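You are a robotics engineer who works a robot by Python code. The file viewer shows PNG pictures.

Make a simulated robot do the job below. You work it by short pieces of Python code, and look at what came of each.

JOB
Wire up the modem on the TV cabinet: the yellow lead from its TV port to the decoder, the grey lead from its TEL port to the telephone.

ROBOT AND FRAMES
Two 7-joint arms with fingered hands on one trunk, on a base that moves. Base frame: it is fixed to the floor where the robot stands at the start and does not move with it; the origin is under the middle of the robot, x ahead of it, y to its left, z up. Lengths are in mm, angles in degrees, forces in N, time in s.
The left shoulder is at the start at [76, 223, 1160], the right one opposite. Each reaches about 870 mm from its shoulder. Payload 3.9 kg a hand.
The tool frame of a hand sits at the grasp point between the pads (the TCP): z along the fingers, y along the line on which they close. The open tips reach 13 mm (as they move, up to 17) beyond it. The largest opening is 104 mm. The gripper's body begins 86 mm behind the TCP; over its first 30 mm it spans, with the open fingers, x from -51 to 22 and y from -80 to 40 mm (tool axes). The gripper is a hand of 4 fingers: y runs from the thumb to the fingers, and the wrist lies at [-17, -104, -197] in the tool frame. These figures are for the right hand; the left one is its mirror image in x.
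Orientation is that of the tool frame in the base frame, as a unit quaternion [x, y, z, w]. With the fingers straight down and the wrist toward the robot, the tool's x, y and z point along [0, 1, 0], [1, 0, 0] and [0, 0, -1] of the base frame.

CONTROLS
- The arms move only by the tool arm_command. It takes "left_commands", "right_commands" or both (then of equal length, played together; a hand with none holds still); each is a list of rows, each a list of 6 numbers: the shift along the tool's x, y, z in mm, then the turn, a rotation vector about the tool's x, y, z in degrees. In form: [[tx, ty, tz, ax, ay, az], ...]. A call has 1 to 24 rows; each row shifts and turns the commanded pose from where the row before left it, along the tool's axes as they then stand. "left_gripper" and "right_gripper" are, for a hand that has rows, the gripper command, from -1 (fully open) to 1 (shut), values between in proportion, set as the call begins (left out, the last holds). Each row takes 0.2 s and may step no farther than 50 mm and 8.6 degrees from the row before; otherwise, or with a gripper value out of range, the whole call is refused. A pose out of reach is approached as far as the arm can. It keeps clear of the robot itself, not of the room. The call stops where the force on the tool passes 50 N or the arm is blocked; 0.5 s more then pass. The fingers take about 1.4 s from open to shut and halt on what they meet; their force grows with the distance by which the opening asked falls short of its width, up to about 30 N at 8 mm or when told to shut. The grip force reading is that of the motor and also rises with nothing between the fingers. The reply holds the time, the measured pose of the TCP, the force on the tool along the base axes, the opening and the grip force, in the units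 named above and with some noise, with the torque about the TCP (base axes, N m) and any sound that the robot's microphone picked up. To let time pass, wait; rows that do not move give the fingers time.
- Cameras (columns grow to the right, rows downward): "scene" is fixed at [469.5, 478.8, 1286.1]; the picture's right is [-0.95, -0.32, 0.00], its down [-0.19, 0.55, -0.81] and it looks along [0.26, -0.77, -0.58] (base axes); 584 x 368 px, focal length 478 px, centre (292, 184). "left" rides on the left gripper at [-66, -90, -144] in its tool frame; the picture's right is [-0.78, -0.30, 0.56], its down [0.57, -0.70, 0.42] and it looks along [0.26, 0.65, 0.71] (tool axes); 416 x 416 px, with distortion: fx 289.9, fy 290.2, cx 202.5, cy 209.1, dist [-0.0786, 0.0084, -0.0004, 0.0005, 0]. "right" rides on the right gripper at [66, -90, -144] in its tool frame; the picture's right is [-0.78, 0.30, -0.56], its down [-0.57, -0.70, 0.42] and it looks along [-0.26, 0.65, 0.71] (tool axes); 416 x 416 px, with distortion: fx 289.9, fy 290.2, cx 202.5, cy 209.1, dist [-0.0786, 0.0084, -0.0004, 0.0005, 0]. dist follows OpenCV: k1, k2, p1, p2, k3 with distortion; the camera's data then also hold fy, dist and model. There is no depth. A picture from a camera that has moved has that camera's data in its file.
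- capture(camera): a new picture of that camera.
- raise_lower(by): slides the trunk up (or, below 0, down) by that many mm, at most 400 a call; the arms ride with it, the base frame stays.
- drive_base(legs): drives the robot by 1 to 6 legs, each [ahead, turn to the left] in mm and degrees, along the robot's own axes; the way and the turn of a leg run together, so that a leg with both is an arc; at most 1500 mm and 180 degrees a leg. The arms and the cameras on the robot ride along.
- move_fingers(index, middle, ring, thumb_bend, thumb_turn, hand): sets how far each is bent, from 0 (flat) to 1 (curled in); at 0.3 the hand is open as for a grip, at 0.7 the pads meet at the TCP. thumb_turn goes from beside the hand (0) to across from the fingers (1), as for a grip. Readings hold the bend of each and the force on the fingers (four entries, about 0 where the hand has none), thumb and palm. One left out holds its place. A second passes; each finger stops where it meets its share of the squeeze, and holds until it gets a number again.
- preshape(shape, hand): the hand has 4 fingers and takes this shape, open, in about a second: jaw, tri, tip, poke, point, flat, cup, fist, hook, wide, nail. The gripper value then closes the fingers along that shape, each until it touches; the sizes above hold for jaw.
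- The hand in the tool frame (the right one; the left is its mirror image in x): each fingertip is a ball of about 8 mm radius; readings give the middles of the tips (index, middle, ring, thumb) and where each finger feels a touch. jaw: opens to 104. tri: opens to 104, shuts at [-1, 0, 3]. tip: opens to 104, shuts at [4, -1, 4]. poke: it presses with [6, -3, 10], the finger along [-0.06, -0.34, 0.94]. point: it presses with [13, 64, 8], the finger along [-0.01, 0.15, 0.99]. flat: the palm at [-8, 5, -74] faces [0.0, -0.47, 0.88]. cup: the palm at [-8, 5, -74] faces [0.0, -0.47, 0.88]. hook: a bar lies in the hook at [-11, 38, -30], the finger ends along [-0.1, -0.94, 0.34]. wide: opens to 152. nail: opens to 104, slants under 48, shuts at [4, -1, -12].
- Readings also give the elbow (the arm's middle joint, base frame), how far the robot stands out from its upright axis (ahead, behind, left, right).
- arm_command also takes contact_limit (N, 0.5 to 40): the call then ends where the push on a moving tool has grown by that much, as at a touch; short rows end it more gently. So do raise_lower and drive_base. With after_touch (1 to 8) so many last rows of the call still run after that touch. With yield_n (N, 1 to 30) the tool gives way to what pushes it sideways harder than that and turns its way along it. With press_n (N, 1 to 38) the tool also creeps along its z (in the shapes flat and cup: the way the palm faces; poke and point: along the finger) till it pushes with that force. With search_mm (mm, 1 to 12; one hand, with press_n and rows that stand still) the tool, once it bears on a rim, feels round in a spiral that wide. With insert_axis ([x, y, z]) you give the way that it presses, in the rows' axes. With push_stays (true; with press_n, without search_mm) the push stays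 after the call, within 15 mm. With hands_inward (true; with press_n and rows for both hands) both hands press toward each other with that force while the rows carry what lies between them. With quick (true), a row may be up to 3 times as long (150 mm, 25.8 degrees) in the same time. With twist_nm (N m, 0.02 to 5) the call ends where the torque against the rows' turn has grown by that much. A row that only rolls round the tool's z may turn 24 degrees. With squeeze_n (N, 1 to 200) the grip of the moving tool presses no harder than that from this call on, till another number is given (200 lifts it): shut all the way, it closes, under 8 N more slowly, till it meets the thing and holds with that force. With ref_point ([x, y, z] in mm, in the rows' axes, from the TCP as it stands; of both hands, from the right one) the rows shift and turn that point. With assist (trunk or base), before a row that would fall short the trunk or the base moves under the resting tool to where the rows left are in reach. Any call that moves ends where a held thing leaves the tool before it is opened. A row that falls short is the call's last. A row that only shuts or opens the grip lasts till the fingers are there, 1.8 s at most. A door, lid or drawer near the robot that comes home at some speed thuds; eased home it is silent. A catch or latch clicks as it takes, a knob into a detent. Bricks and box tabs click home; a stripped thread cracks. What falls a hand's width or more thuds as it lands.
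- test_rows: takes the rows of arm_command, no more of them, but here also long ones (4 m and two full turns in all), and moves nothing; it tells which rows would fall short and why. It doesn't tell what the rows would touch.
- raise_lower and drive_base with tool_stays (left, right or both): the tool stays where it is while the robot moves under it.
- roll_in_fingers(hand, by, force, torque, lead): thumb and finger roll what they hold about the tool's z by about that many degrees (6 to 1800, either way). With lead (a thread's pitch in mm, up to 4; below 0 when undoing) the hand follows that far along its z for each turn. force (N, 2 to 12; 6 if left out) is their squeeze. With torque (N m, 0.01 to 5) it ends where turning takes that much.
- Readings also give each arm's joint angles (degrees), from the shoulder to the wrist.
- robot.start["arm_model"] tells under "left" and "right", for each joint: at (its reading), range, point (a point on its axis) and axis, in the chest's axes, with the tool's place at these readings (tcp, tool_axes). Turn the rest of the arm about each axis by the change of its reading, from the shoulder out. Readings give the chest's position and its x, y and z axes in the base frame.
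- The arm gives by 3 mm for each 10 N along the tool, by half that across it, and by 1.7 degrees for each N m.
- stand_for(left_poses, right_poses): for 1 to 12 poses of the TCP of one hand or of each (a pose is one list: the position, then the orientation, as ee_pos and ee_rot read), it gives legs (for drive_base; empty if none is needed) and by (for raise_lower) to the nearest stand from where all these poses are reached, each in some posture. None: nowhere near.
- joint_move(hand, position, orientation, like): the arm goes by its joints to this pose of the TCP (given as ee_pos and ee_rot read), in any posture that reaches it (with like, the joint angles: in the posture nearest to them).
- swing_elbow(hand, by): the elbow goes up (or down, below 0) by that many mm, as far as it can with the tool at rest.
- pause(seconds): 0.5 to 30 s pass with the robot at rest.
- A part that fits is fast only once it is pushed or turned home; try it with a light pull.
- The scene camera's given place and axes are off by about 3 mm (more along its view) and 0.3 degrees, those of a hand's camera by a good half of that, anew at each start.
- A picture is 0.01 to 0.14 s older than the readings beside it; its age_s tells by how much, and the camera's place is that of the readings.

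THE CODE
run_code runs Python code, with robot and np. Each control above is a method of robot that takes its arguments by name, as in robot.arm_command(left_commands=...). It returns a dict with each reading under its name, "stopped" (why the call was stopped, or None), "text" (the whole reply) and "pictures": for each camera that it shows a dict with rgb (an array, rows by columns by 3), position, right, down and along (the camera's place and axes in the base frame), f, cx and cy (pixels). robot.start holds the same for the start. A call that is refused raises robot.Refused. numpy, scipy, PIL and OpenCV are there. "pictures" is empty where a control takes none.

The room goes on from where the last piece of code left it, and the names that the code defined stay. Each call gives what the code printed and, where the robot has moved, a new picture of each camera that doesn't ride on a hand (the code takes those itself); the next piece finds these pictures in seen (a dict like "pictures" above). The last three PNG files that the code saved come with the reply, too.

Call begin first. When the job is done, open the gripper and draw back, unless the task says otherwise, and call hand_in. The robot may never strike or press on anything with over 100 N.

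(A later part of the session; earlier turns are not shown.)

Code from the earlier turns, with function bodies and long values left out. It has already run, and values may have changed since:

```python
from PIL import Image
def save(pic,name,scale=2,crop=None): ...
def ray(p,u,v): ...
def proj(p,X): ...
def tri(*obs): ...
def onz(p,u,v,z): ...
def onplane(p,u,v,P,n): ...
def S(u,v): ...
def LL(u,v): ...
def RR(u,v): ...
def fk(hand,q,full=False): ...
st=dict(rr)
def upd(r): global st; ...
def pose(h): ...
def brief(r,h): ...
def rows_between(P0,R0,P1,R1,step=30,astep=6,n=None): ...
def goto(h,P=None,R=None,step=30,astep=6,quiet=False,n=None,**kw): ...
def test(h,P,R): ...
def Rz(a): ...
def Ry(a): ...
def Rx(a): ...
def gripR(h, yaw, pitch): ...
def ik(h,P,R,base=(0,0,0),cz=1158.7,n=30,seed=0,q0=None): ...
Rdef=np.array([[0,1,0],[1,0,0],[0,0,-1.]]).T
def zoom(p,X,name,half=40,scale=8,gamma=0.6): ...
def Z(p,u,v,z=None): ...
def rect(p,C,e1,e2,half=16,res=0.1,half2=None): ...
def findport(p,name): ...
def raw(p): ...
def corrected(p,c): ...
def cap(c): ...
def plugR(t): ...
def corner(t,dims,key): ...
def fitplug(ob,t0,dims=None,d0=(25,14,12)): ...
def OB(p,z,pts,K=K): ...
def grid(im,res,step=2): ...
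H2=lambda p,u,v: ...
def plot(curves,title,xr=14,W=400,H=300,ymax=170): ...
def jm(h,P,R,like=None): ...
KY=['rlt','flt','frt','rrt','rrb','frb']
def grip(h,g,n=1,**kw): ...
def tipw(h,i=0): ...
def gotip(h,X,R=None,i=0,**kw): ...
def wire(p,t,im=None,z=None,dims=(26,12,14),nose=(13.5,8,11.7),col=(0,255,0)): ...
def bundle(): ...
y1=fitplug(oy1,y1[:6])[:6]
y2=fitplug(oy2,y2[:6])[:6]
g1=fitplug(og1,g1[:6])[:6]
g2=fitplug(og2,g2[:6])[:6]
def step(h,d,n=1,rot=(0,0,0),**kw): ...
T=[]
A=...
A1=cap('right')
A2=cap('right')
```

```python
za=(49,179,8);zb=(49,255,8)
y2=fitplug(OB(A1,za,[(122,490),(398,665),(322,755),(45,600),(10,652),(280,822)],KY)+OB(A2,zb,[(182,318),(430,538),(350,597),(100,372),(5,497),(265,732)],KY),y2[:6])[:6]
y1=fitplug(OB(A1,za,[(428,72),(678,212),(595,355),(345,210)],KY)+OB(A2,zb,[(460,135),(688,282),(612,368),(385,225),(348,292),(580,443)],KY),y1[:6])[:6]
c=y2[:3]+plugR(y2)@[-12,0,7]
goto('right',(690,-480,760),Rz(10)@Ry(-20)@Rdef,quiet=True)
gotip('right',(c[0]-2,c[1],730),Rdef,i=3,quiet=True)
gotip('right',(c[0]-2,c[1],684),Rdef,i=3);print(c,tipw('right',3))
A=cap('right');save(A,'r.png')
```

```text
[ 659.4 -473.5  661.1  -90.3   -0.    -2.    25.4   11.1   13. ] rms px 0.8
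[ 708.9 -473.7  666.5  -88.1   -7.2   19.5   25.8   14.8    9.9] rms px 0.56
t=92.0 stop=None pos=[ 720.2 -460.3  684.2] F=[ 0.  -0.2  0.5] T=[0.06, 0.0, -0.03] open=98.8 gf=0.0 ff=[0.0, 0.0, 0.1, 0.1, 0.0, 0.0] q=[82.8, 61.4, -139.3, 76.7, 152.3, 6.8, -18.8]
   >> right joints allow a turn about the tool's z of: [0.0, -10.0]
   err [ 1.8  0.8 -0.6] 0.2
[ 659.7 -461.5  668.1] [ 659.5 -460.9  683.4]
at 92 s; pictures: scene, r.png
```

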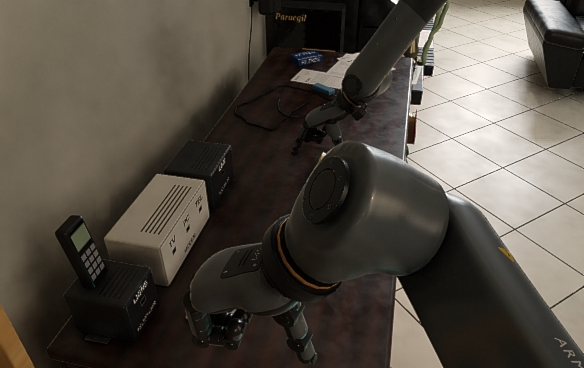

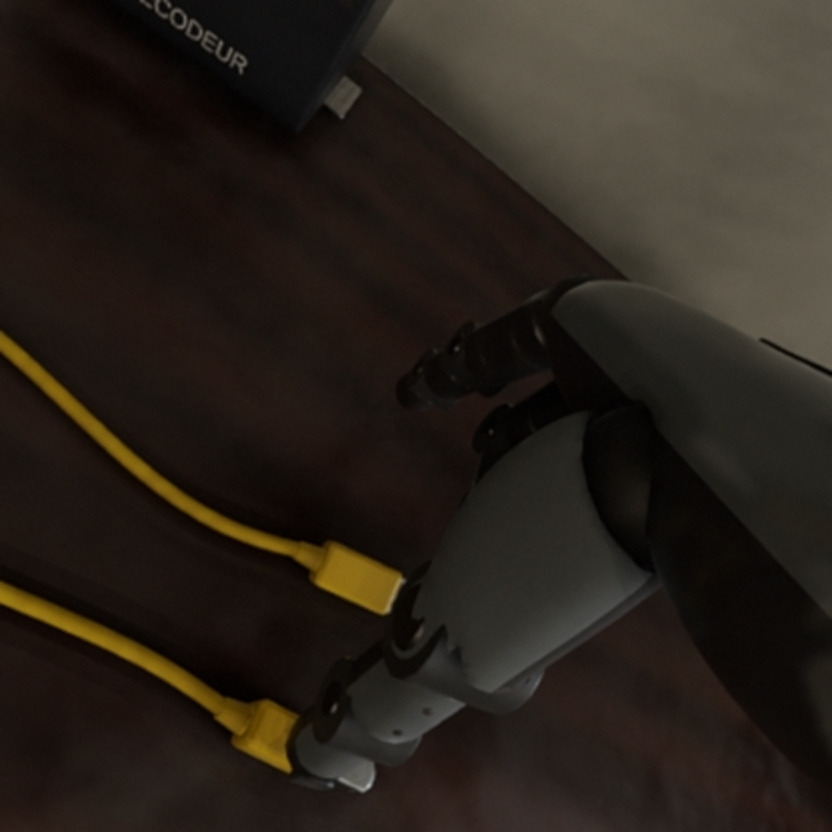

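```python
r=gotip('right',(c[0]-1.5,c[1],674),Rdef,i=3,step=1,contact_limit=1.5);print(tipw('right',3))
T=[]
def snap(h,X,half=50,scale=4):
    global A
    A=cap(h);T.append(zoom(A,X,None,half,scale))
def sheet(name='t.png',n=3):
    TT=list(T)
    while len(TT)%n: TT.append(0*TT[0])
    Image.fromarray(np.vstack([np.hstack(TT[i:i+n]) for i in range(0,len(TT),n)])).save(name)
snap('right',(665,-460,665))
for dz in(0,0,0,0,0):
    r=step('right',(-3.5,0,dz),2);print(tipw('right',3),pose('right')[0],r['right_force'],r['right_finger forces'][4],r['stopped'])
    snap('right',(665,-460,665))
sheet()
```

```text
t=94.8 stop=stopped in row 10 (right hand): the force on the tool changed by as much as was asked; the commanded pose now lies on the row's line, as far along as the tool got pos=[ 717.6 -461.   677.1] F=[ 0.5 -0.5  0.6] T=[-0.01, 0.06, 0.02] open=92.3 gf=0.1 ff=[0.1, 0.0, 0.0, 0.0, 1.0, 0.0] q=[81.3, 61.0, -138.3, 75.8, 151.5, 6.8, -18.5]
   >> right joints allow a turn about the tool's z of: [0.0, -10.0]
   >> stopped in row 10 (right hand): the force on the tool changed by as much as was asked; the commanded pose now lies on the row's line, as far along as the tool got
   err [-1.3  0.1  2.3] 0.2
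[ 656.9 -461.6  676.4]
[ 651.7 -461.6  677.2] [ 712.4 -461.   677.9] [1.4, 0.9, 0.8] 1.1 None
[ 649.8 -462.1  677. ] [ 710.5 -461.5  677.7] [0.9, -0.2, 1.5] 1.2 None
[ 646.8 -461.7  677.9] [ 707.5 -461.1  678.6] [-0.4, 0.2, 1.3] 1.0 None
[ 647.5 -461.9  675.6] [ 705.3 -461.9  677.9] [-0.6, 0.2, 2.1] 1.9 None
[ 646.  -462.1  675.3] [ 701.3 -462.7  676.6] [-0.4, -0.3, 0.4] 0.4 None
at 100 s; pictures: scene, t.png
```

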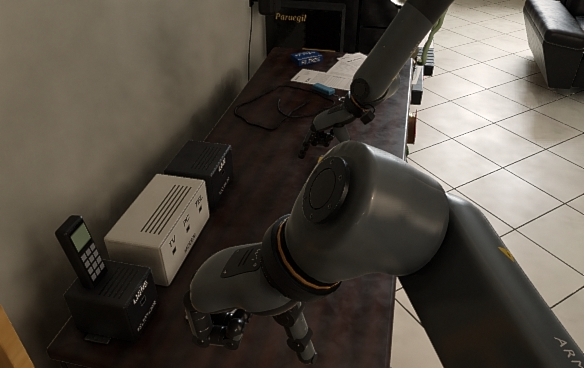

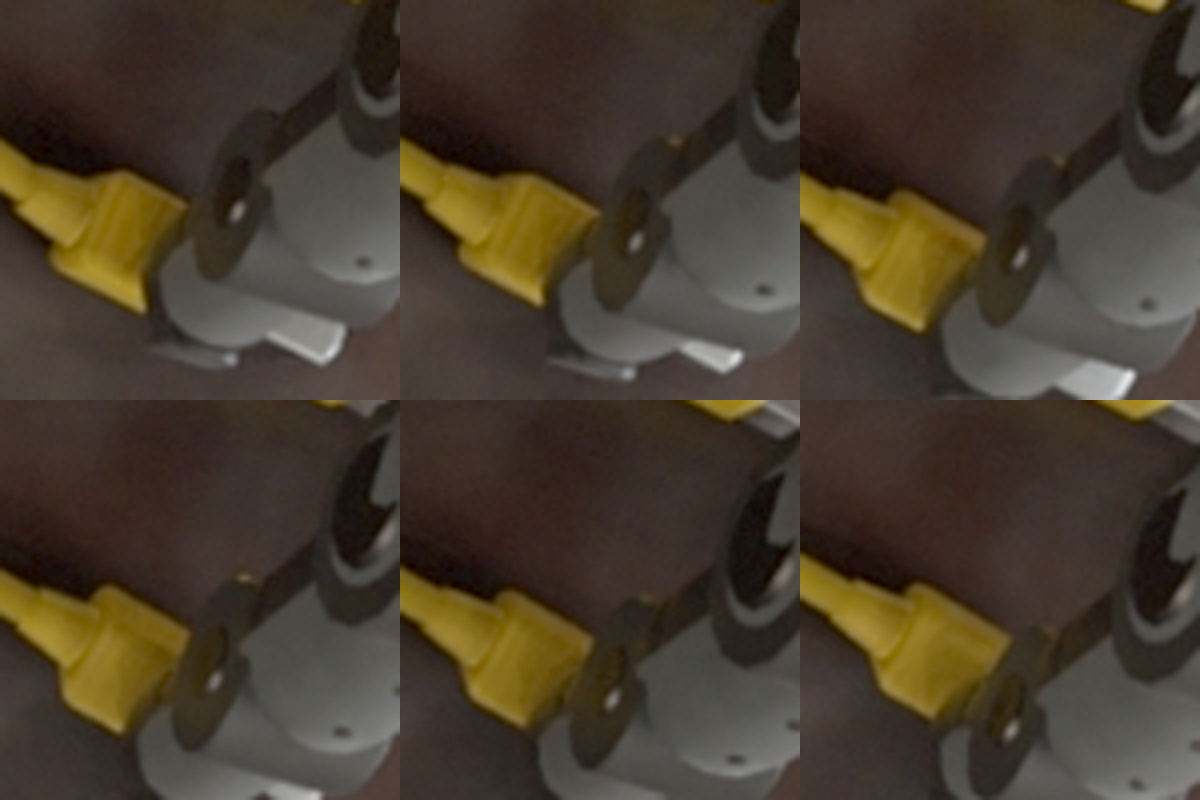

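```python
T=[]
for dz in(-.5,-.5,-1,-1,-1):
    r=step('right',(-3,0,dz),2);print(tipw('right',3),pose('right')[0],r['right_force'],r['right_finger forces'][4],r['stopped'])
    snap('right',(665,-460,665))
step('right',(-5,0,25),3);snap('right',(665,-460,665));sheet()
goto('right',(675,-525,715),Rdef,quiet=True);A1=cap('right')
_=zoom(A1,(684,-468,660),'z1.png',64,7,gamma=.7)
```

```text
[ 637.  -461.6  674.9] [ 697.4 -461.8  676.4] [-0.5, -0.3, -1.2] 0.0 None
[ 633.8 -460.9  674.5] [ 694.2 -461.1  676. ] [-0.4, 0.1, -0.4] 0.0 None
[ 631.5 -461.   673.6] [ 691.9 -461.2  675.1] [0.1, 0.7, -0.3] 0.0 None
[ 628.9 -460.8  672.5] [ 689.3 -461.   674. ] [0.1, -0.9, -1.0] 0.1 None
[ 625.4 -462.   671.2] [ 685.8 -462.2  672.7] [0.5, 0.5, 0.2] 0.0 None
z1.png origin 34 172 scale 7
at 108 s; pictures: scene, t.png, z1.png
```

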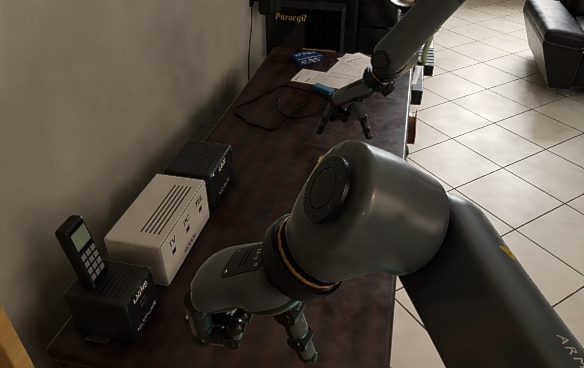

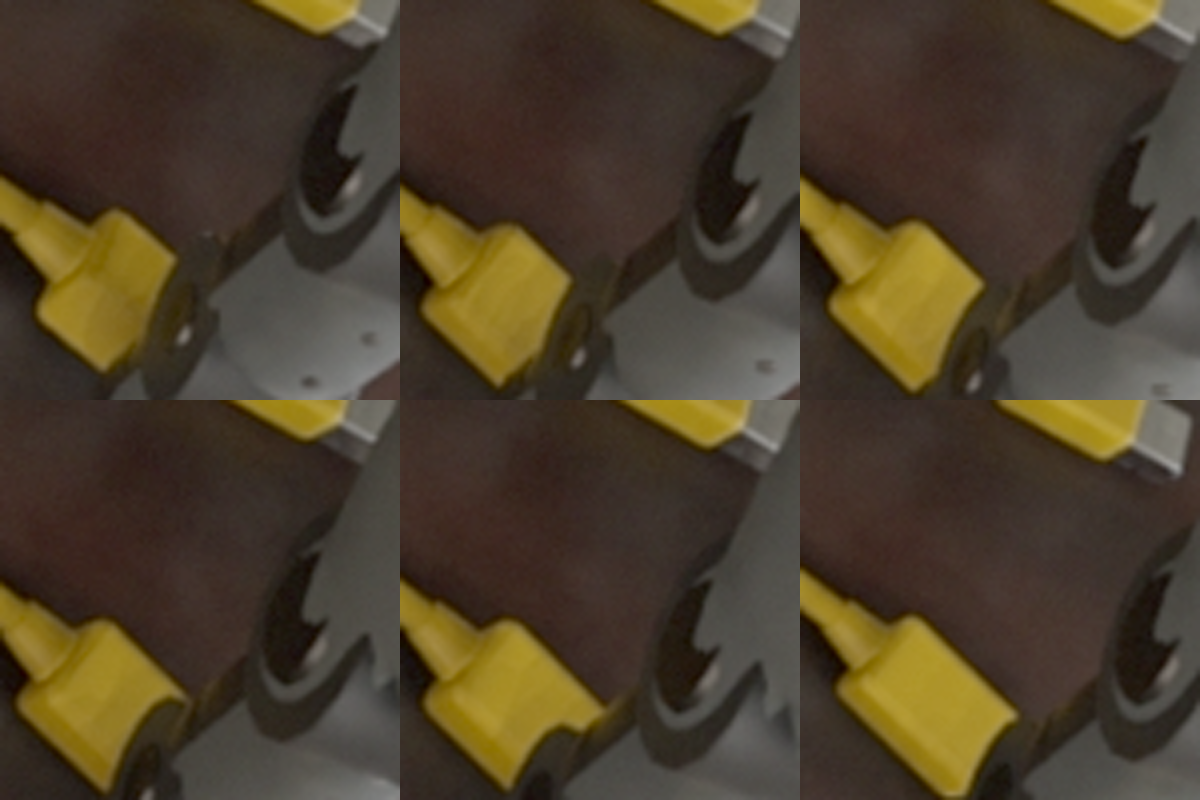

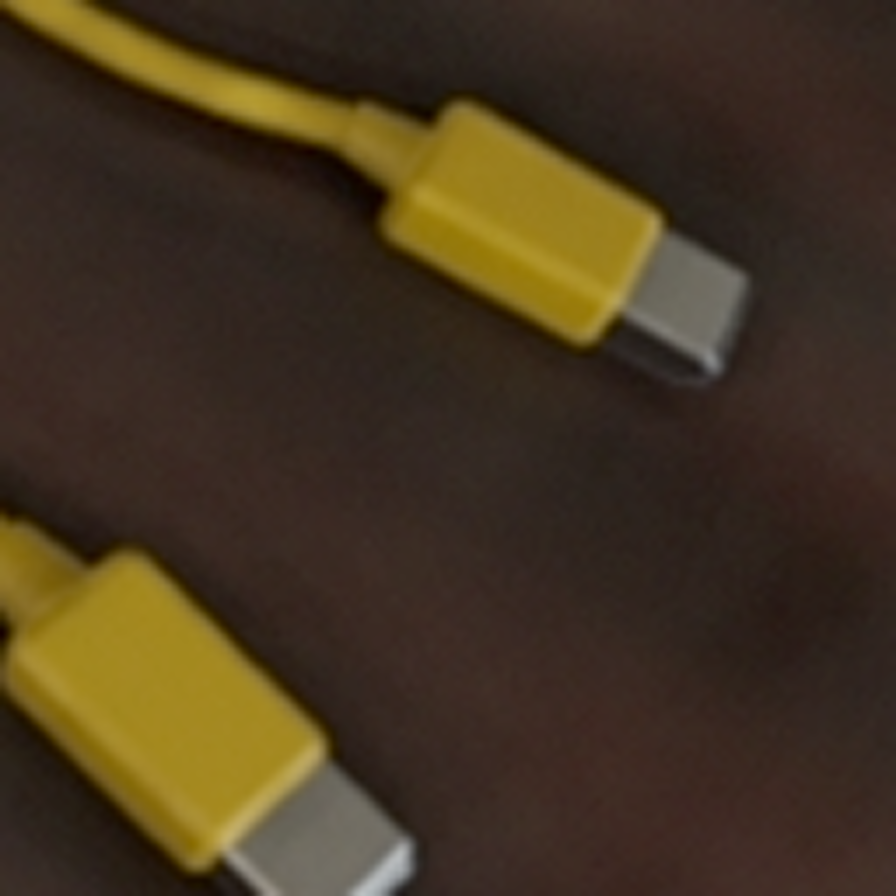

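```python
zA1=A1['_z']
goto('right',(715,-535,735),Rz(15)@Ry(15)@Rdef,quiet=True);A2=cap('right')
_=zoom(A2,(684,-468,660),'z2.png',64,7,gamma=.7)
def pinchR(h,yaw,pitch,skew=15):
    return gripR(h,yaw,pitch)@Rz(skew if h=='right' else -skew)
print(pinchR('right',0,0)@np.array([8.3,29,1.8]))
for base,cz in[((132,0,0),1158),((180,0,0),1050),((180,0,15),1050),((180,0,30),1050)]:
  for name,P,yaw in[('y1',(709,-458,665),-85),('TV',(845,-35,708),5.6),('LAN',(870,-284,708),5.6),('LIGNE',(835,80,708),5.6)]:
    s=ik('right',P,pinchR('right',yaw,18),base=base,cz=cz,n=8)
    print(base,cz,name)
    for o in s[:3]: print('     ',round(o[0]),o[1],o[2])
```

```text
z2.png origin 9 171 scale 7
[  0.5 -30.2  -1.8]
(132, 0, 0) 1158 y1
(132, 0, 0) 1158 TV
(132, 0, 0) 1158 LAN
(132, 0, 0) 1158 LIGNE
(180, 0, 0) 1050 y1
      24 [ 77.    3.1 112.2  59.2  67.6  91.2 -31.7] [ 547.4 -198.8  980.4]
      18 [  68.1   51.8 -100.7   34.7  -75.7   97.     9. ] [ 503.2 -382.5 1008. ]
      3 [ 67.2   3.5  96.   34.4 -94.1 -99.9 168.6] [ 533.2 -215.2  941.2]
(180, 0, 0) 1050 TV
      27 [  87.5    7.4 -101.1   31.5 -101.5   87.5  -30.7] [ 550.  -148.  1028.6]
      10 [  56.3   -8.4  -35.1   41.8   -3.2 -104.7  145. ] [ 491.5 -121.9  902.4]
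      9 [  60.8    0.7  -54.6   47.8   20.7 -105.9  153.7] [ 512.3 -153.7  917.2]
(180, 0, 0) 1050 LAN
      39 [  82.4   43.  -100.6   54.5 -108.1   76.3  -39.2] [ 540.3 -324.9 1056.6]
      36 [  78.5   43.7  -92.5   55.  -114.5   79.4  -40.2] [ 536.4 -332.4 1043. ]
      21 [ 41.    1.5  -1.3  58.2 -30.1 -93.8 113.6] [ 468.4 -202.5  849.6]
(180, 0, 0) 1050 LIGNE
(180, 0, 15) 1050 y1
      28 [ 72.3  11.3 114.1  76.   71.2  87.4 -43.1] [ 593.8 -143.2  967.7]
      23 [ 56.2  78.  -94.8  53.3 -73.7  91.6  13. ] [ 519.9 -401.3 1038.3]
(180, 0, 15) 1050 TV
      28 [  87.4   35.7 -106.3   59.5  -97.7   86.5  -16.9] [ 614.2 -179.1 1067.7]
      7 [  38.3   -9.1   -3.2   62.2  -38.  -107.7  129.9] [476.8 -78.4 839.8]
      0 [111.9 -23.  147.   76.4  35.7  52.1 -63.9] [ 489.9   52.6 1086. ]
(180, 0, 15) 1050 LAN
      38 [  74.9   69.5  -96.8   73.  -111.6   77.2  -32.6] [ 565.4 -348.4 1073.9]
      28 [  56.6   69.   -68.    74.3 -125.8   86.6  -37.5] [ 548.4 -368.1 1024.3]
      23 [ 31.4   0.1  23.4  74.4 -44.2 -92.4 101.7] [ 477.6 -146.2  816.4]
(180, 0, 15) 1050 LIGNE
      23 [  87.    13.5 -103.6   34.7  -95.5   91.7  -20.7] [ 589.7  -74.8 1033.4]
      7 [ 51.1 -15.   11.5  56.2 130.  108.4 -56.4] [497.5 -36.5 886.4]
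      6 [  53.3  -10.5  -18.6   41.8  -17.3 -109.4  148.7] [506.2 -38.8 893.6]
(180, 0, 30) 1050 y1
      31 [ 27.4  96.5 -79.   61.5 -65.9  84.5  10.1] [ 540.7 -380.  1067.3]
      29 [ 63.7  24.3 117.5  83.4  75.8  86.1 -52.1] [ 631.2 -108.4  947.4]
      27 [ 14.5  94.9 -60.9  60.7 -71.2  87.6  11.1] [ 531.5 -387.3 1055.5]
(180, 0, 30) 1050 TV
      28 [  82.1   61.5 -104.6   77.9 -101.1   86.8   -9.6] [ 653.3 -191.3 1083.9]
      25 [  76.9   62.4  -96.4   78.2 -105.7   90.3  -10.4] [ 652.  -201.6 1068.1]
      21 [  70.4   62.9  -86.5   78.5 -111.3   94.4  -11.7] [ 649.2 -212.1 1048.3]
(180, 0, 30) 1050 LAN
      40 [  54.8   93.3  -82.4   84.9 -112.9   75.3  -30.5] [ 575.1 -346.5 1088.4]
      30 [  21.5   87.7  -38.7   84.9 -123.9   84.8  -35.6] [ 554.9 -367.7 1037.2]
      15 [  78.6   -7.9  115.9  106.2   97.6   47.3 -127.1] [559.5  53.3 972.9]
(180, 0, 30) 1050 LIGNE
      23 [  83.5   42.3 -102.2   61.4  -97.    91.9   -8.5] [ 653.9  -96.6 1060.4]
      5 [  39.   -12.5   10.9   62.7  -48.4 -109.7  133.8] [481.2   9.5 842.6]
      5 [ 37.4 -14.1  23.   81.9 118.9 109.9 -68.6] [474.6   5.8 836.4]
at 109 s; pictures: scene, z2.png
```

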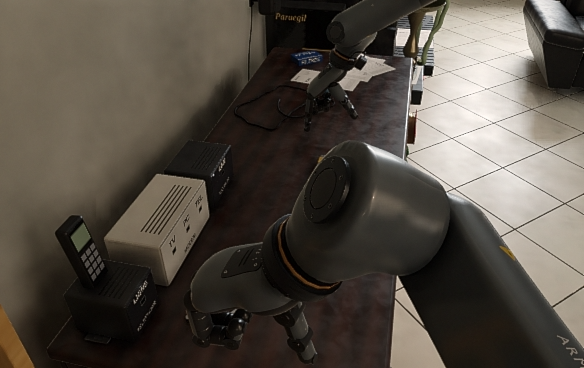

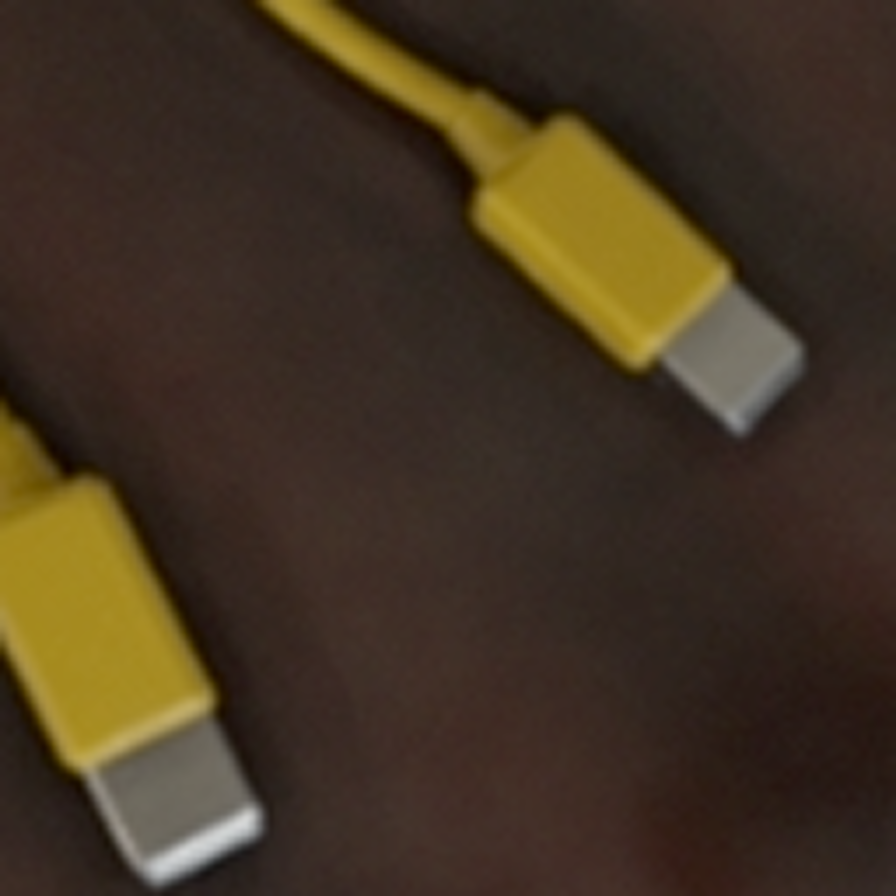

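```python
zA2=A2['_z'];YA1,YA2=A1,A2
goto('right',(640,-480,860),Rdef,quiet=True)
Rg=Rz(-23)@Rdef;dg=Rz(-23)@[1,0,0]
c=g1[:3]+plugR(g1)@[-12,0,0];c[2]=668.3
gotip('left',c+dg*1.5+[0,0,110],Rg,quiet=True)
gotip('left',c+dg*1.5+[0,0,30],Rg,quiet=True)
gotip('left',c+dg*1.5+[0,0,14],Rg);print(c,tipw('left'))
T=[];snap('left',c-dg*15)
r=gotip('left',c+dg*1.5+[0,0,5],Rg,step=1,contact_limit=1.5);print(tipw('left'))
snap('left',c-dg*15);sheet(n=2)
```

```text
t=115.1 stop=None pos=[728.2  75.6 686.5] F=[-0.5  0.5  0.4] T=[-0.04, 0.01, 0.0] open=97.9 gf=0.2 ff=[0.0, 0.0, 0.0, 0.1, 0.0, 0.0] q=[32.1, 34.4, -60.1, 86.6, 21.0, -45.8, 42.7]
   >> left joints allow a turn about the tool's z of: [90.0, -120.0]
   err [-1.8  3.4  0.9] 0.4
[778.3  39.3 668.3] [778.   42.4 683.4]
t=117.8 stop=stopped in row 11 (left hand): the force on the tool changed by as much as was asked; the commanded pose now lies on the row's line, as far along as the tool got pos=[731.6  70.9 678.1] F=[ 0.2 -1.1  0.6] T=[-0.01, -0.05, 0.03] open=98.6 gf=0.1 ff=[1.0, 0.1, 0.1, 0.0, 0.1, 0.1] q=[32.2, 33.3, -60.4, 84.6, 21.0, -44.4, 42.3]
   >> left joints allow a turn about the tool's z of: [90.0, -110.0]
   >> stopped in row 11 (left hand): the force on the tool changed by as much as was asked; the commanded pose now lies on the row's line, as far along as the tool got
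   err [ 1.6 -1.3  1.5] 0.3
[781.2  37.3 675.1]
at 118 s; pictures: scene, t.png
```

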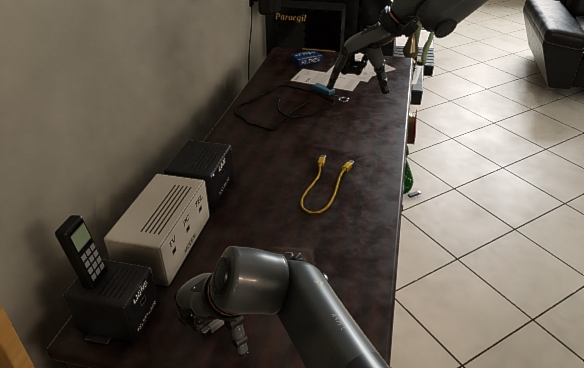

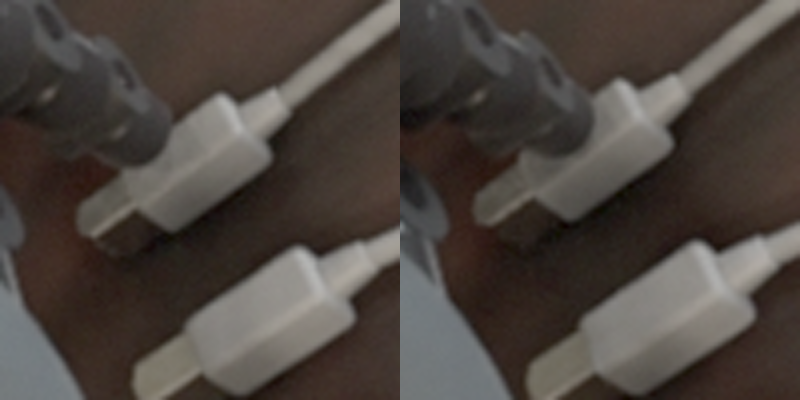

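```python
T=[]
for dz in(0.5,0.5,0,0,0,0,0,0):
    r=step('left',dg*3.5+[0,0,dz],2);print(tipw('left'),pose('left')[0],r['left_force'],r['left_finger forces'][0],r['stopped'])
    snap('left',c-dg*10,50,3)
step('left',(0,0,25),3);snap('left',c-dg*10,50,3);sheet()
```

```text
[779.5  38.5 675.5] [735.6  70.3 678.8] [0.2, -0.5, 2.0] 1.8 None
[779.5  38.2 675.2] [738.3  68.4 678.8] [0.0, -1.2, 3.5] 3.1 None
[779.5  37.8 674.8] [740.   66.5 680.6] [-1.1, 0.1, 3.5] 3.4 None
[787.7  35.1 675.5] [744.2  66.2 678.6] [0.7, -0.1, 1.9] 1.8 None
[786.8  36.5 677. ] [747.2  65.2 681.2] [-0.3, -0.3, 2.0] 2.2 None
[792.3  33.9 673.6] [750.8  63.3 678.6] [0.6, 0.2, 3.3] 2.3 None
[794.8  34.1 671.6] [754.6  62.2 677.2] [-0.5, 0.1, 0.2] 0.5 None
[803.8  28.5 675.4] [756.8  60.8 679. ] [0.3, 1.2, 0.0] 0.0 None
at 127 s; pictures: scene, t.png
```

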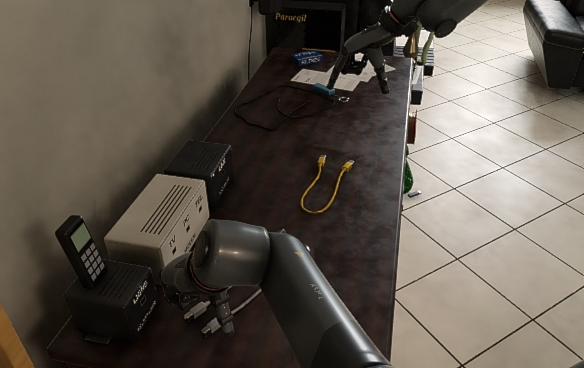

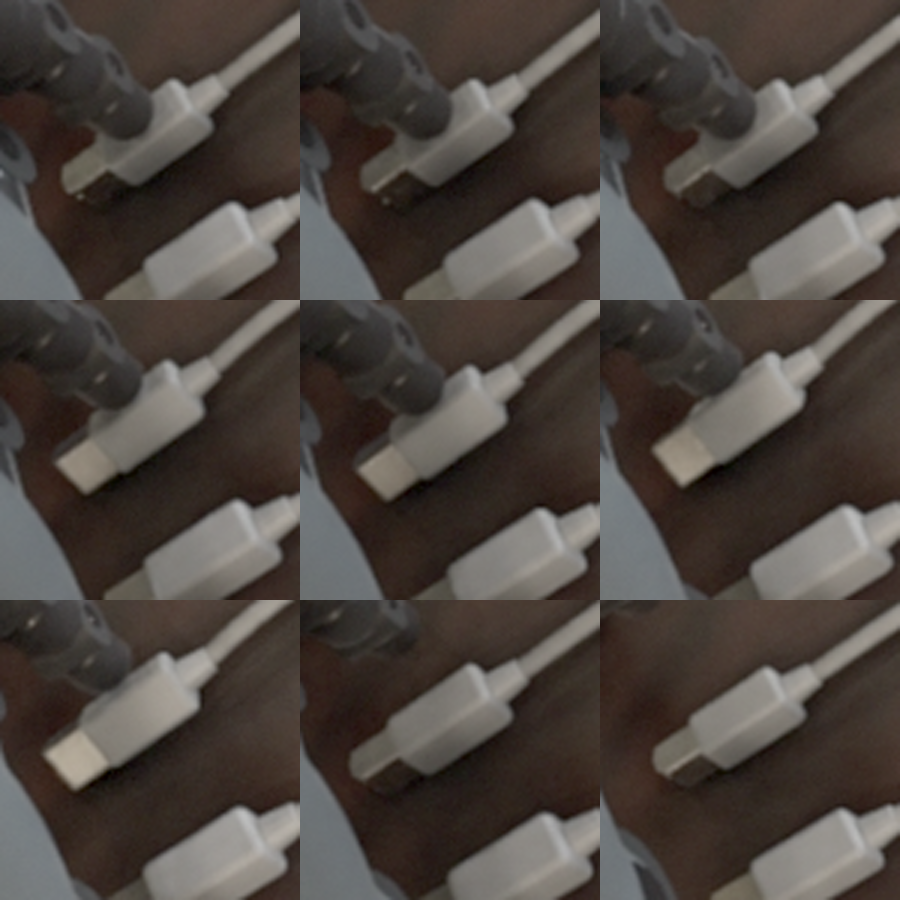

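```python
goto('left',(735,110,720),Rg,quiet=True)
A1=cap('left');im=zoom(A1,(765,52,662),None,56,8);wire(A1,g1,im);wire(A1,g2,im);Image.fromarray(im).save('z1.png');print(A1['_z'])
r=grip('left',0.45,6);print(r['left_opening'],r['left_fingertips'])
```

```text
(207, 153, 8)
30.6 [[-9.1, 20.2, 4.0], [11.0, -3.9, -45.5], [30.0, -6.9, -54.9], [-0.3, -23.1, 4.0]]
at 130 s; pictures: scene, z1.png
```

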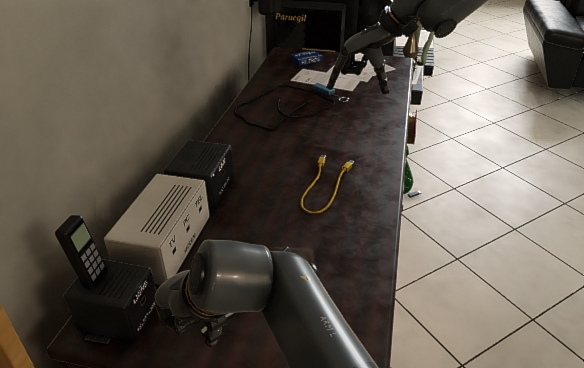

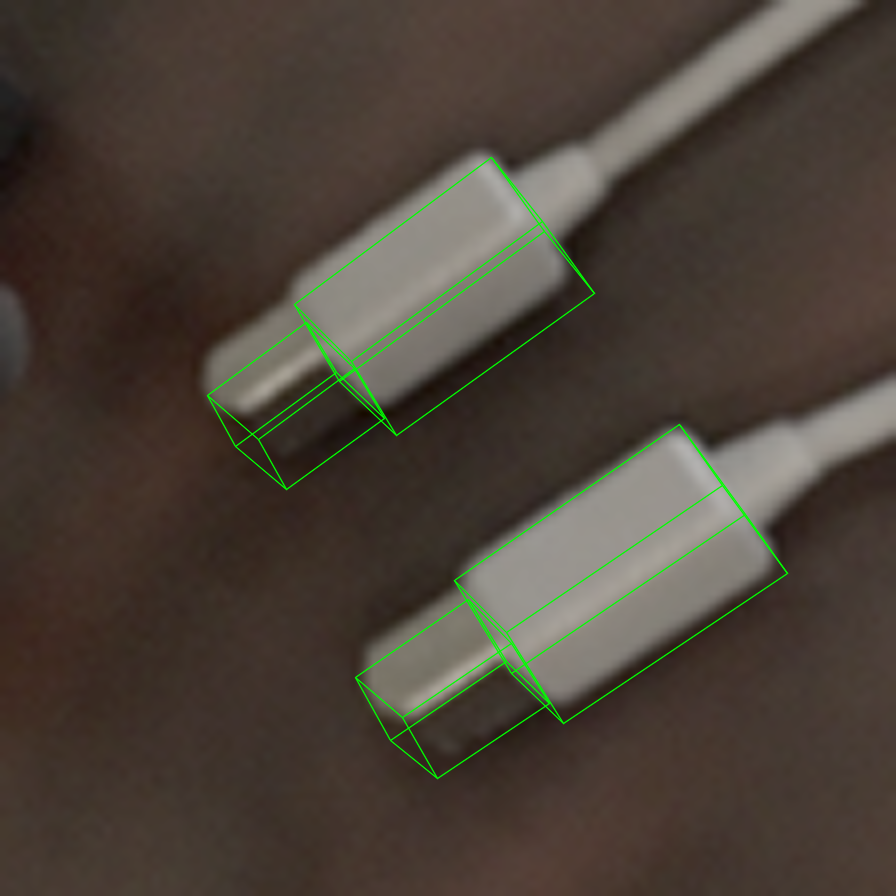

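```python
r=grip('left',0.33,4);print(r['left_opening'],r['left_fingertips'])
c1=np.array([780,38.6,668.]);c2=np.array([742,55.2,668.]);cm=(c1+c2)/2
def mid(h): 
    f=np.array(st[h+'_fingertips']);return (f[0]+f[3])/2
def gomid(h,X,R=None,**kw):
    if R is None: R=pose(h)[1]
    return goto(h,np.array(X)-R@mid(h),R,**kw)
Rg2=Rz(5)@Rg
gomid('left',cm+[0,0,30],Rg2,quiet=True)
gomid('left',cm+[0,0,13],Rg2,quiet=True);gomid('left',cm+[0,0,12],Rg2)
print((tipw('left')-c1)@Rz(-23),(tipw('left',3)-c2)@Rz(-23))
T=[];snap('left',cm,60,6);sheet(n=1)
```

```text
36.3 [[-8.9, 23.9, 3.8], [11.0, -3.9, -45.5], [30.0, -6.9, -54.9], [0.4, -26.0, 3.4]]
t=134.1 stop=None pos=[764.2  51.4 682.6] F=[ 1.   0.6 -0.8] T=[-0.01, 0.0, 0.04] open=36.3 gf=0.0 ff=[0.0, 0.0, 0.0, 0.0, 0.1, 0.1] q=[36.7, 26.7, -59.8, 75.9, 20.4, -46.3, 45.6]
   >> left joints allow a turn about the tool's z of: [70.0, -90.0]
   err [ 0.9  0.8 -1. ] 0.4
[ 5.  -1.3 10.9] [-4.   3.4 11.2]
at 134 s; pictures: scene, t.png
```

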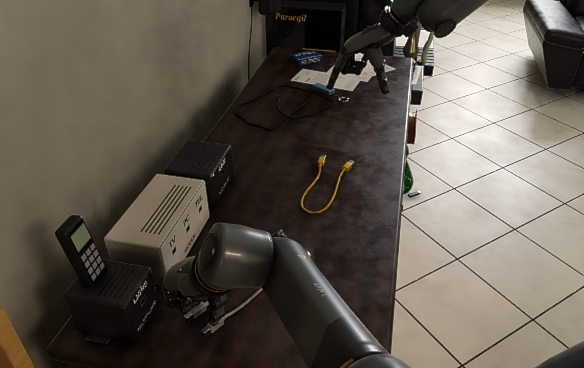

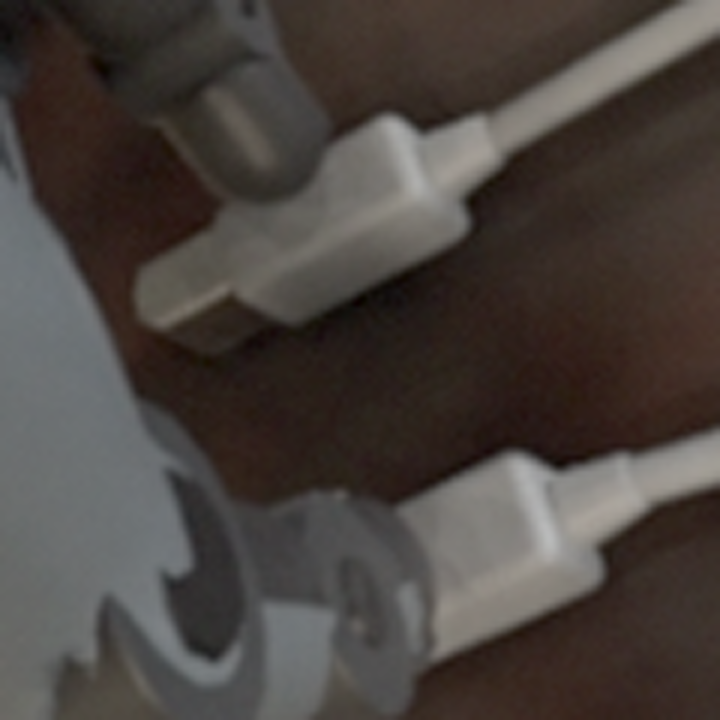

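```python
r=step('left',dg*-0.7+[0,0,-5],5,contact_limit=2.5);brief(r,'left')
def rep(): print(st['left_opening'],(tipw('left')-c1)@Rz(-23),(tipw('left',3)-c2)@Rz(-23),st['left_finger forces'],st['left_force'])
rep();T=[];snap('left',cm,66,3)
for g in(0.2,0.08,-0.04,-0.16,-0.3):
    r=grip('left',g,2);rep();snap('left',cm,66,3)
sheet()
```

```text
t=135.5 stop=stopped in row 5 (left hand): the force on the tool changed by as much as was asked; the commanded pose now lies on the row's line, as far along as the tool got pos=[764.5  51.3 682.2] F=[ 0.3 -0.1  2.6] T=[-0.02, -0.06, 0.03] open=33.1 gf=0.1 ff=[1.9, 0.0, 0.0, 0.0, 0.1, 0.1] q=[36.7, 26.6, -59.8, 75.5, 20.3, -45.9, 45.6]
   >> left joints allow a turn about the tool's z of: [70.0, -90.0]
   >> stopped in row 5 (left hand): the force on the tool changed by as much as was asked; the commanded pose now lies on the row's line, as far along as the tool got
33.1 [ 5.6 -1.7  9.7] [-3.7  3.4 10.7] [1.9, 0.0, 0.0, 0.0, 0.1, 0.1] [0.3, -0.1, 2.6]
43.5 [ 8.8 -1.4  9.2] [-8.6  1.9 10.5] [0.2, 0.0, 0.1, 0.1, 0.0, 0.0] [-0.4, -0.3, 0.1]
47.1 [10.6  1.   9.4] [-9.3  5.5 10. ] [0.0, 0.0, 0.0, 0.1, 0.0, 0.0] [0.5, -0.1, 0.6]
51.6 [14.   1.   8.8] [-12.8   4.7  10.4] [0.0, 0.1, 0.0, 0.0, 0.0, 0.1] [-0.3, 0.0, -0.7]
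58.0 [18.2  1.5  9.5] [-16.4   5.8  10.4] [0.0, 0.0, 0.1, 0.1, 0.0, 0.0] [-0.6, -0.2, 0.8]
66.3 [21.9  0.6  9. ] [-21.    4.1  10.3] [0.1, 0.0, 0.0, 0.0, 0.0, 0.0] [-0.1, 0.2, 0.6]
at 140 s; pictures: scene, t.png
```

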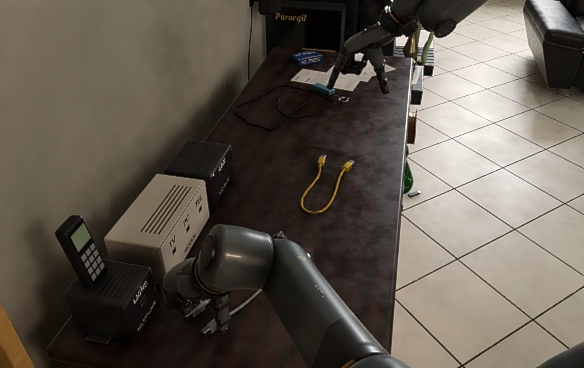

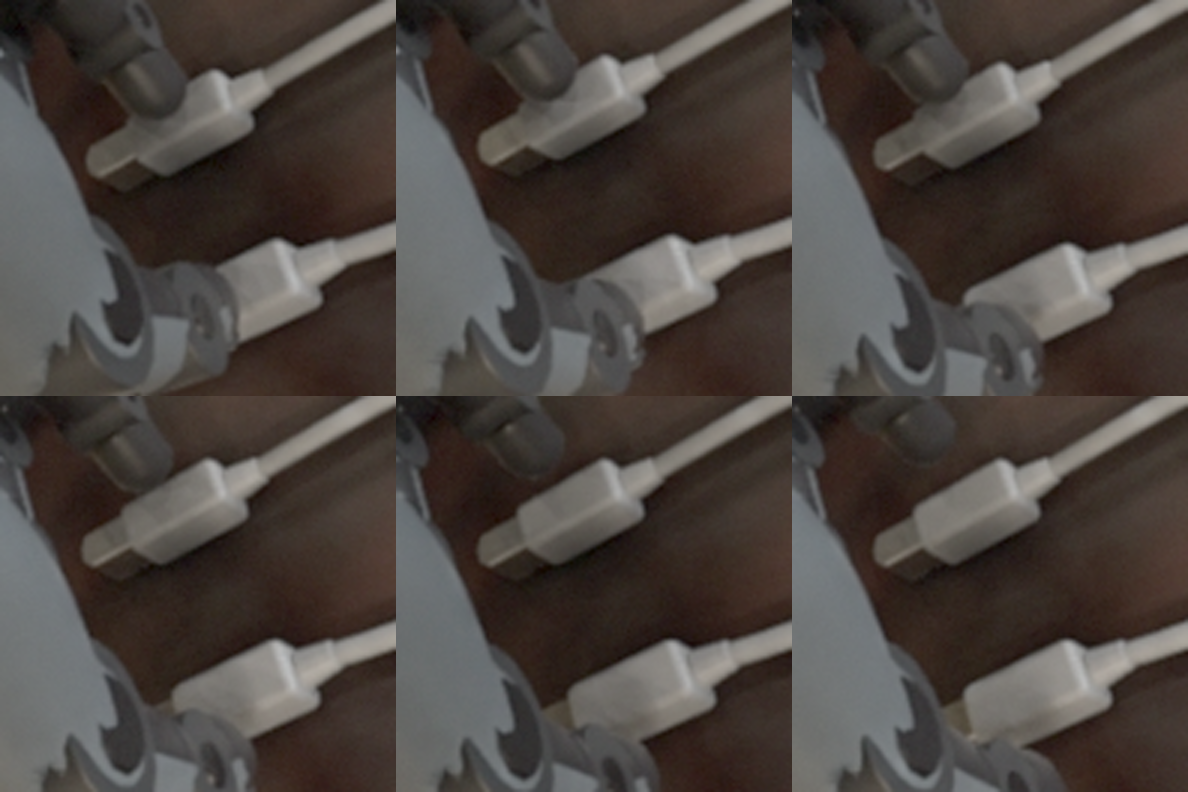

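```python
step('left',(0,0,8),2)
grip('left',0.6,3);r=grip('left',0.42,4);rep()
gomid('left',cm+[0,0,12]+dg*0.3,Rg2,quiet=True);rep()
for i in range(8):
    step('left',(0,0,-1),1);rep();f=st['left_finger forces']
    if f[0]>0.8 and f[4]>0.8 or max(f)>4: break
T=[];snap('left',cm,66,6);sheet(n=1)
```

```text
31.6 [ 2.2 -0.6 16.7] [-2.7  3.7 17.3] [0.1, 0.0, 0.0, 0.0, 0.0, 0.1] [0.3, 0.7, 0.2]
31.6 [ 4.  -2.7 10. ] [-0.9  1.6 10.6] [0.0, 0.1, 0.0, 0.0, 0.0, 0.0] [0.3, 0.2, -0.5]
31.6 [ 3.8 -2.6 11.4] [-1.   1.6 11.8] [0.0, 0.1, 0.0, 0.0, 0.1, 0.0] [-1.2, 0.1, -0.3]
31.6 [ 3.  -2.7  9.7] [-1.9  1.5 10.3] [0.1, 0.0, 0.0, 0.0, 0.0, 0.0] [0.0, -0.2, 0.1]
31.7 [ 3.  -0.8  9.7] [-1.9  3.4 10.3] [0.5, 0.0, 0.0, 0.0, 0.0, 0.1] [-0.6, 0.1, 1.0]
32.1 [ 3.  -0.8  9.6] [-1.8  3.5 10.2] [1.4, 0.1, 0.0, 0.0, 1.2, 0.1] [0.1, 0.2, 1.7]
at 146 s; pictures: scene, t.png
```

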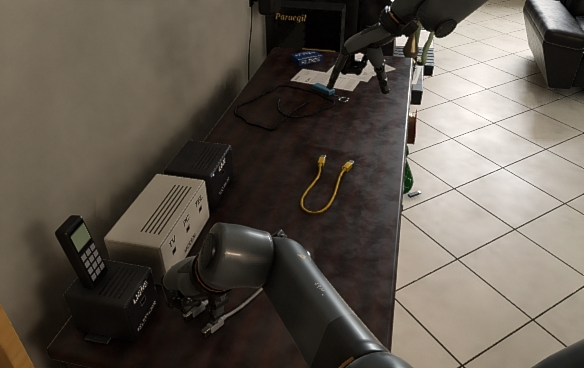

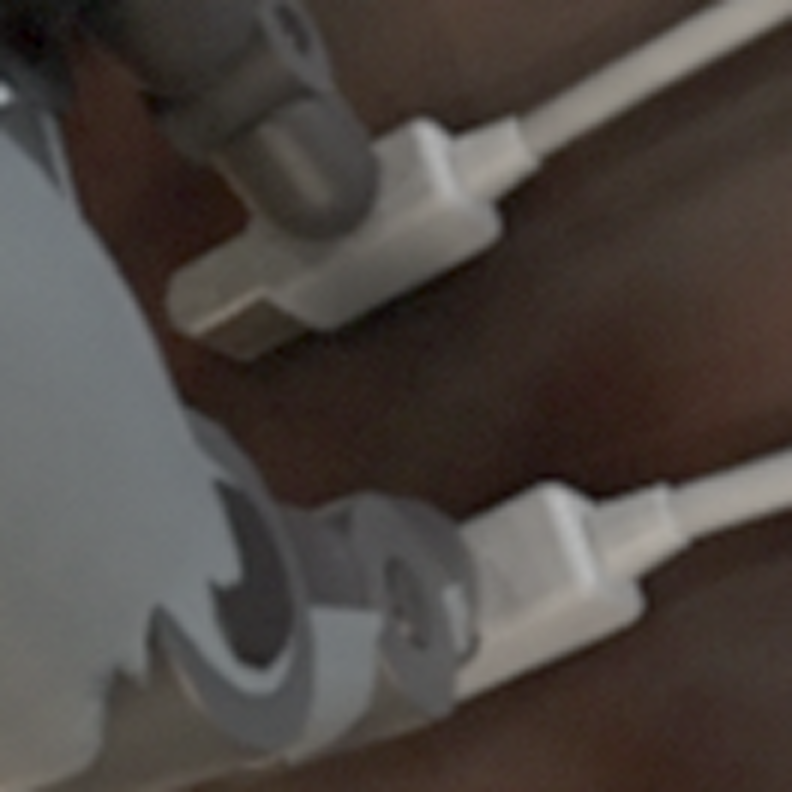

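```python
T=[]
for g in(0.3,0.18,0.06,-0.06,-0.18,-0.3):
    r=grip('left',g,3,press_n=3);rep();snap('left',cm,66,3)
    if max((tipw('left')-c1)[2],(tipw('left',3)-c2)[2])<3: break
sheet()
```

```text
36.8 [ 9.6 -0.9  9.2] [-4.9  3.  10.9] [3.4, 0.0, 0.0, 0.0, 0.0, 0.0] [0.4, 0.0, 3.5]
43.1 [10.6 -0.9  8.9] [-8.2  1.7 10.4] [2.1, 0.0, 0.1, 0.1, 0.1, 0.0] [0.5, -0.4, 2.3]
49.7 [14.5 -4.   7.5] [-10.    1.1   7.8] [2.1, 0.0, 0.1, 0.0, 0.0, 0.0] [-0.3, -1.5, 1.9]
56.7 [18.1 -3.1  7.7] [-12.5  -0.2   8.7] [2.1, 0.1, 0.0, 0.1, 0.0, 0.1] [0.8, -1.0, 1.9]
69.2 [21.7 -2.1  5.2] [-16.3   1.9   6.6] [1.6, 0.0, 0.0, 0.0, 0.0, 0.0] [1.0, 0.1, 2.3]
71.0 [24.6 -4.2  3.3] [-20.1  -0.3   4.4] [0.4, 0.0, 0.0, 0.1, 0.1, 0.0] [0.2, 0.7, 1.0]
at 154 s; pictures: scene, t.png
```

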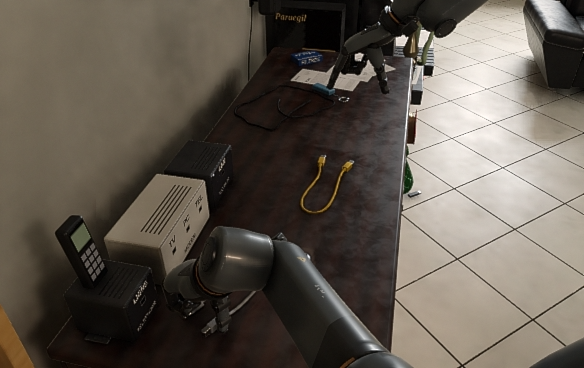

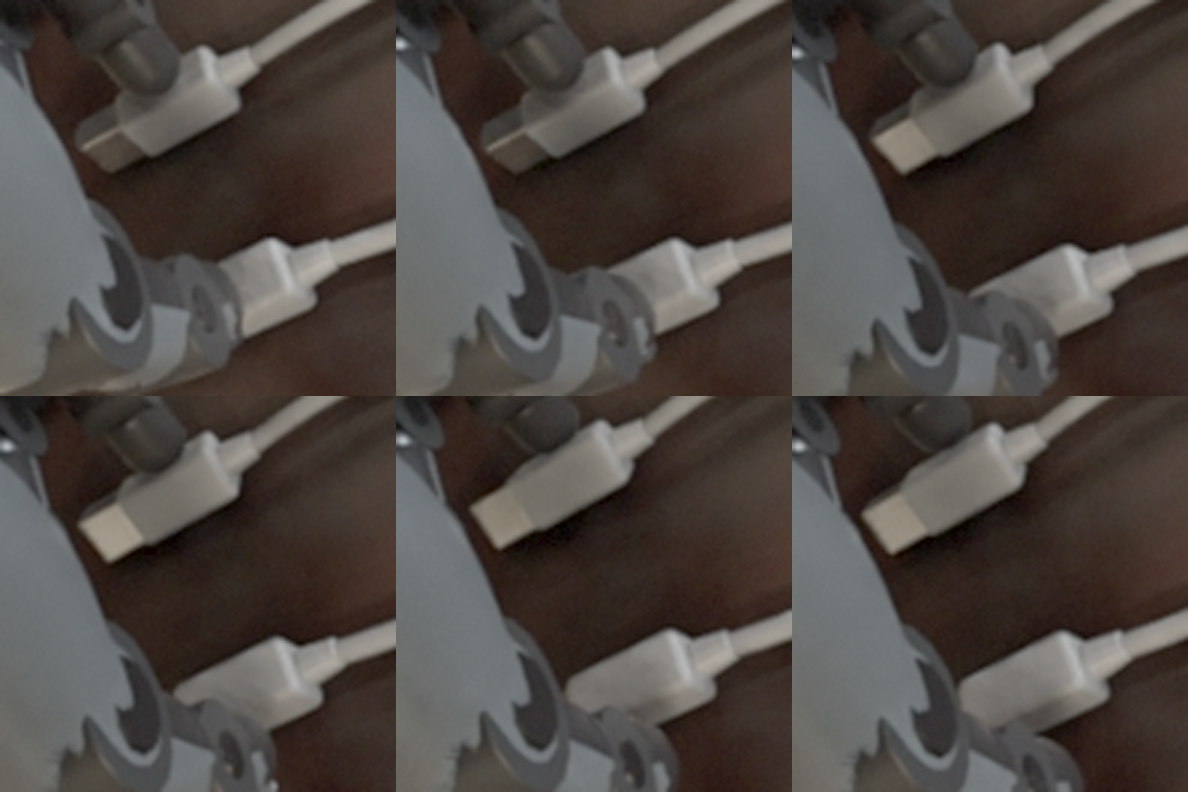

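```python
T=[]
r=grip('left',-0.42,3);rep();snap('left',cm,66,3)
step('left',(0,0,30),3);snap('left',cm,66,3)
goto('left',(735,110,720),Rg,quiet=True,grip=-1)
A1=cap('left');im=zoom(A1,(765,52,662),None,56,8);wire(A1,g1,im);wire(A1,g2,im);Image.fromarray(im).save('z1.png');print(A1['_z']);sheet(n=2)
```

```text
75.8 [27.2 -3.2  2.7] [-21.7  -0.7   3.1] [0.0, 0.0, 0.0, 0.0, 0.0, 0.1] [0.4, 1.0, 0.5]
(208, 151, 8)
at 157 s; pictures: scene, z1.png, t.png
```

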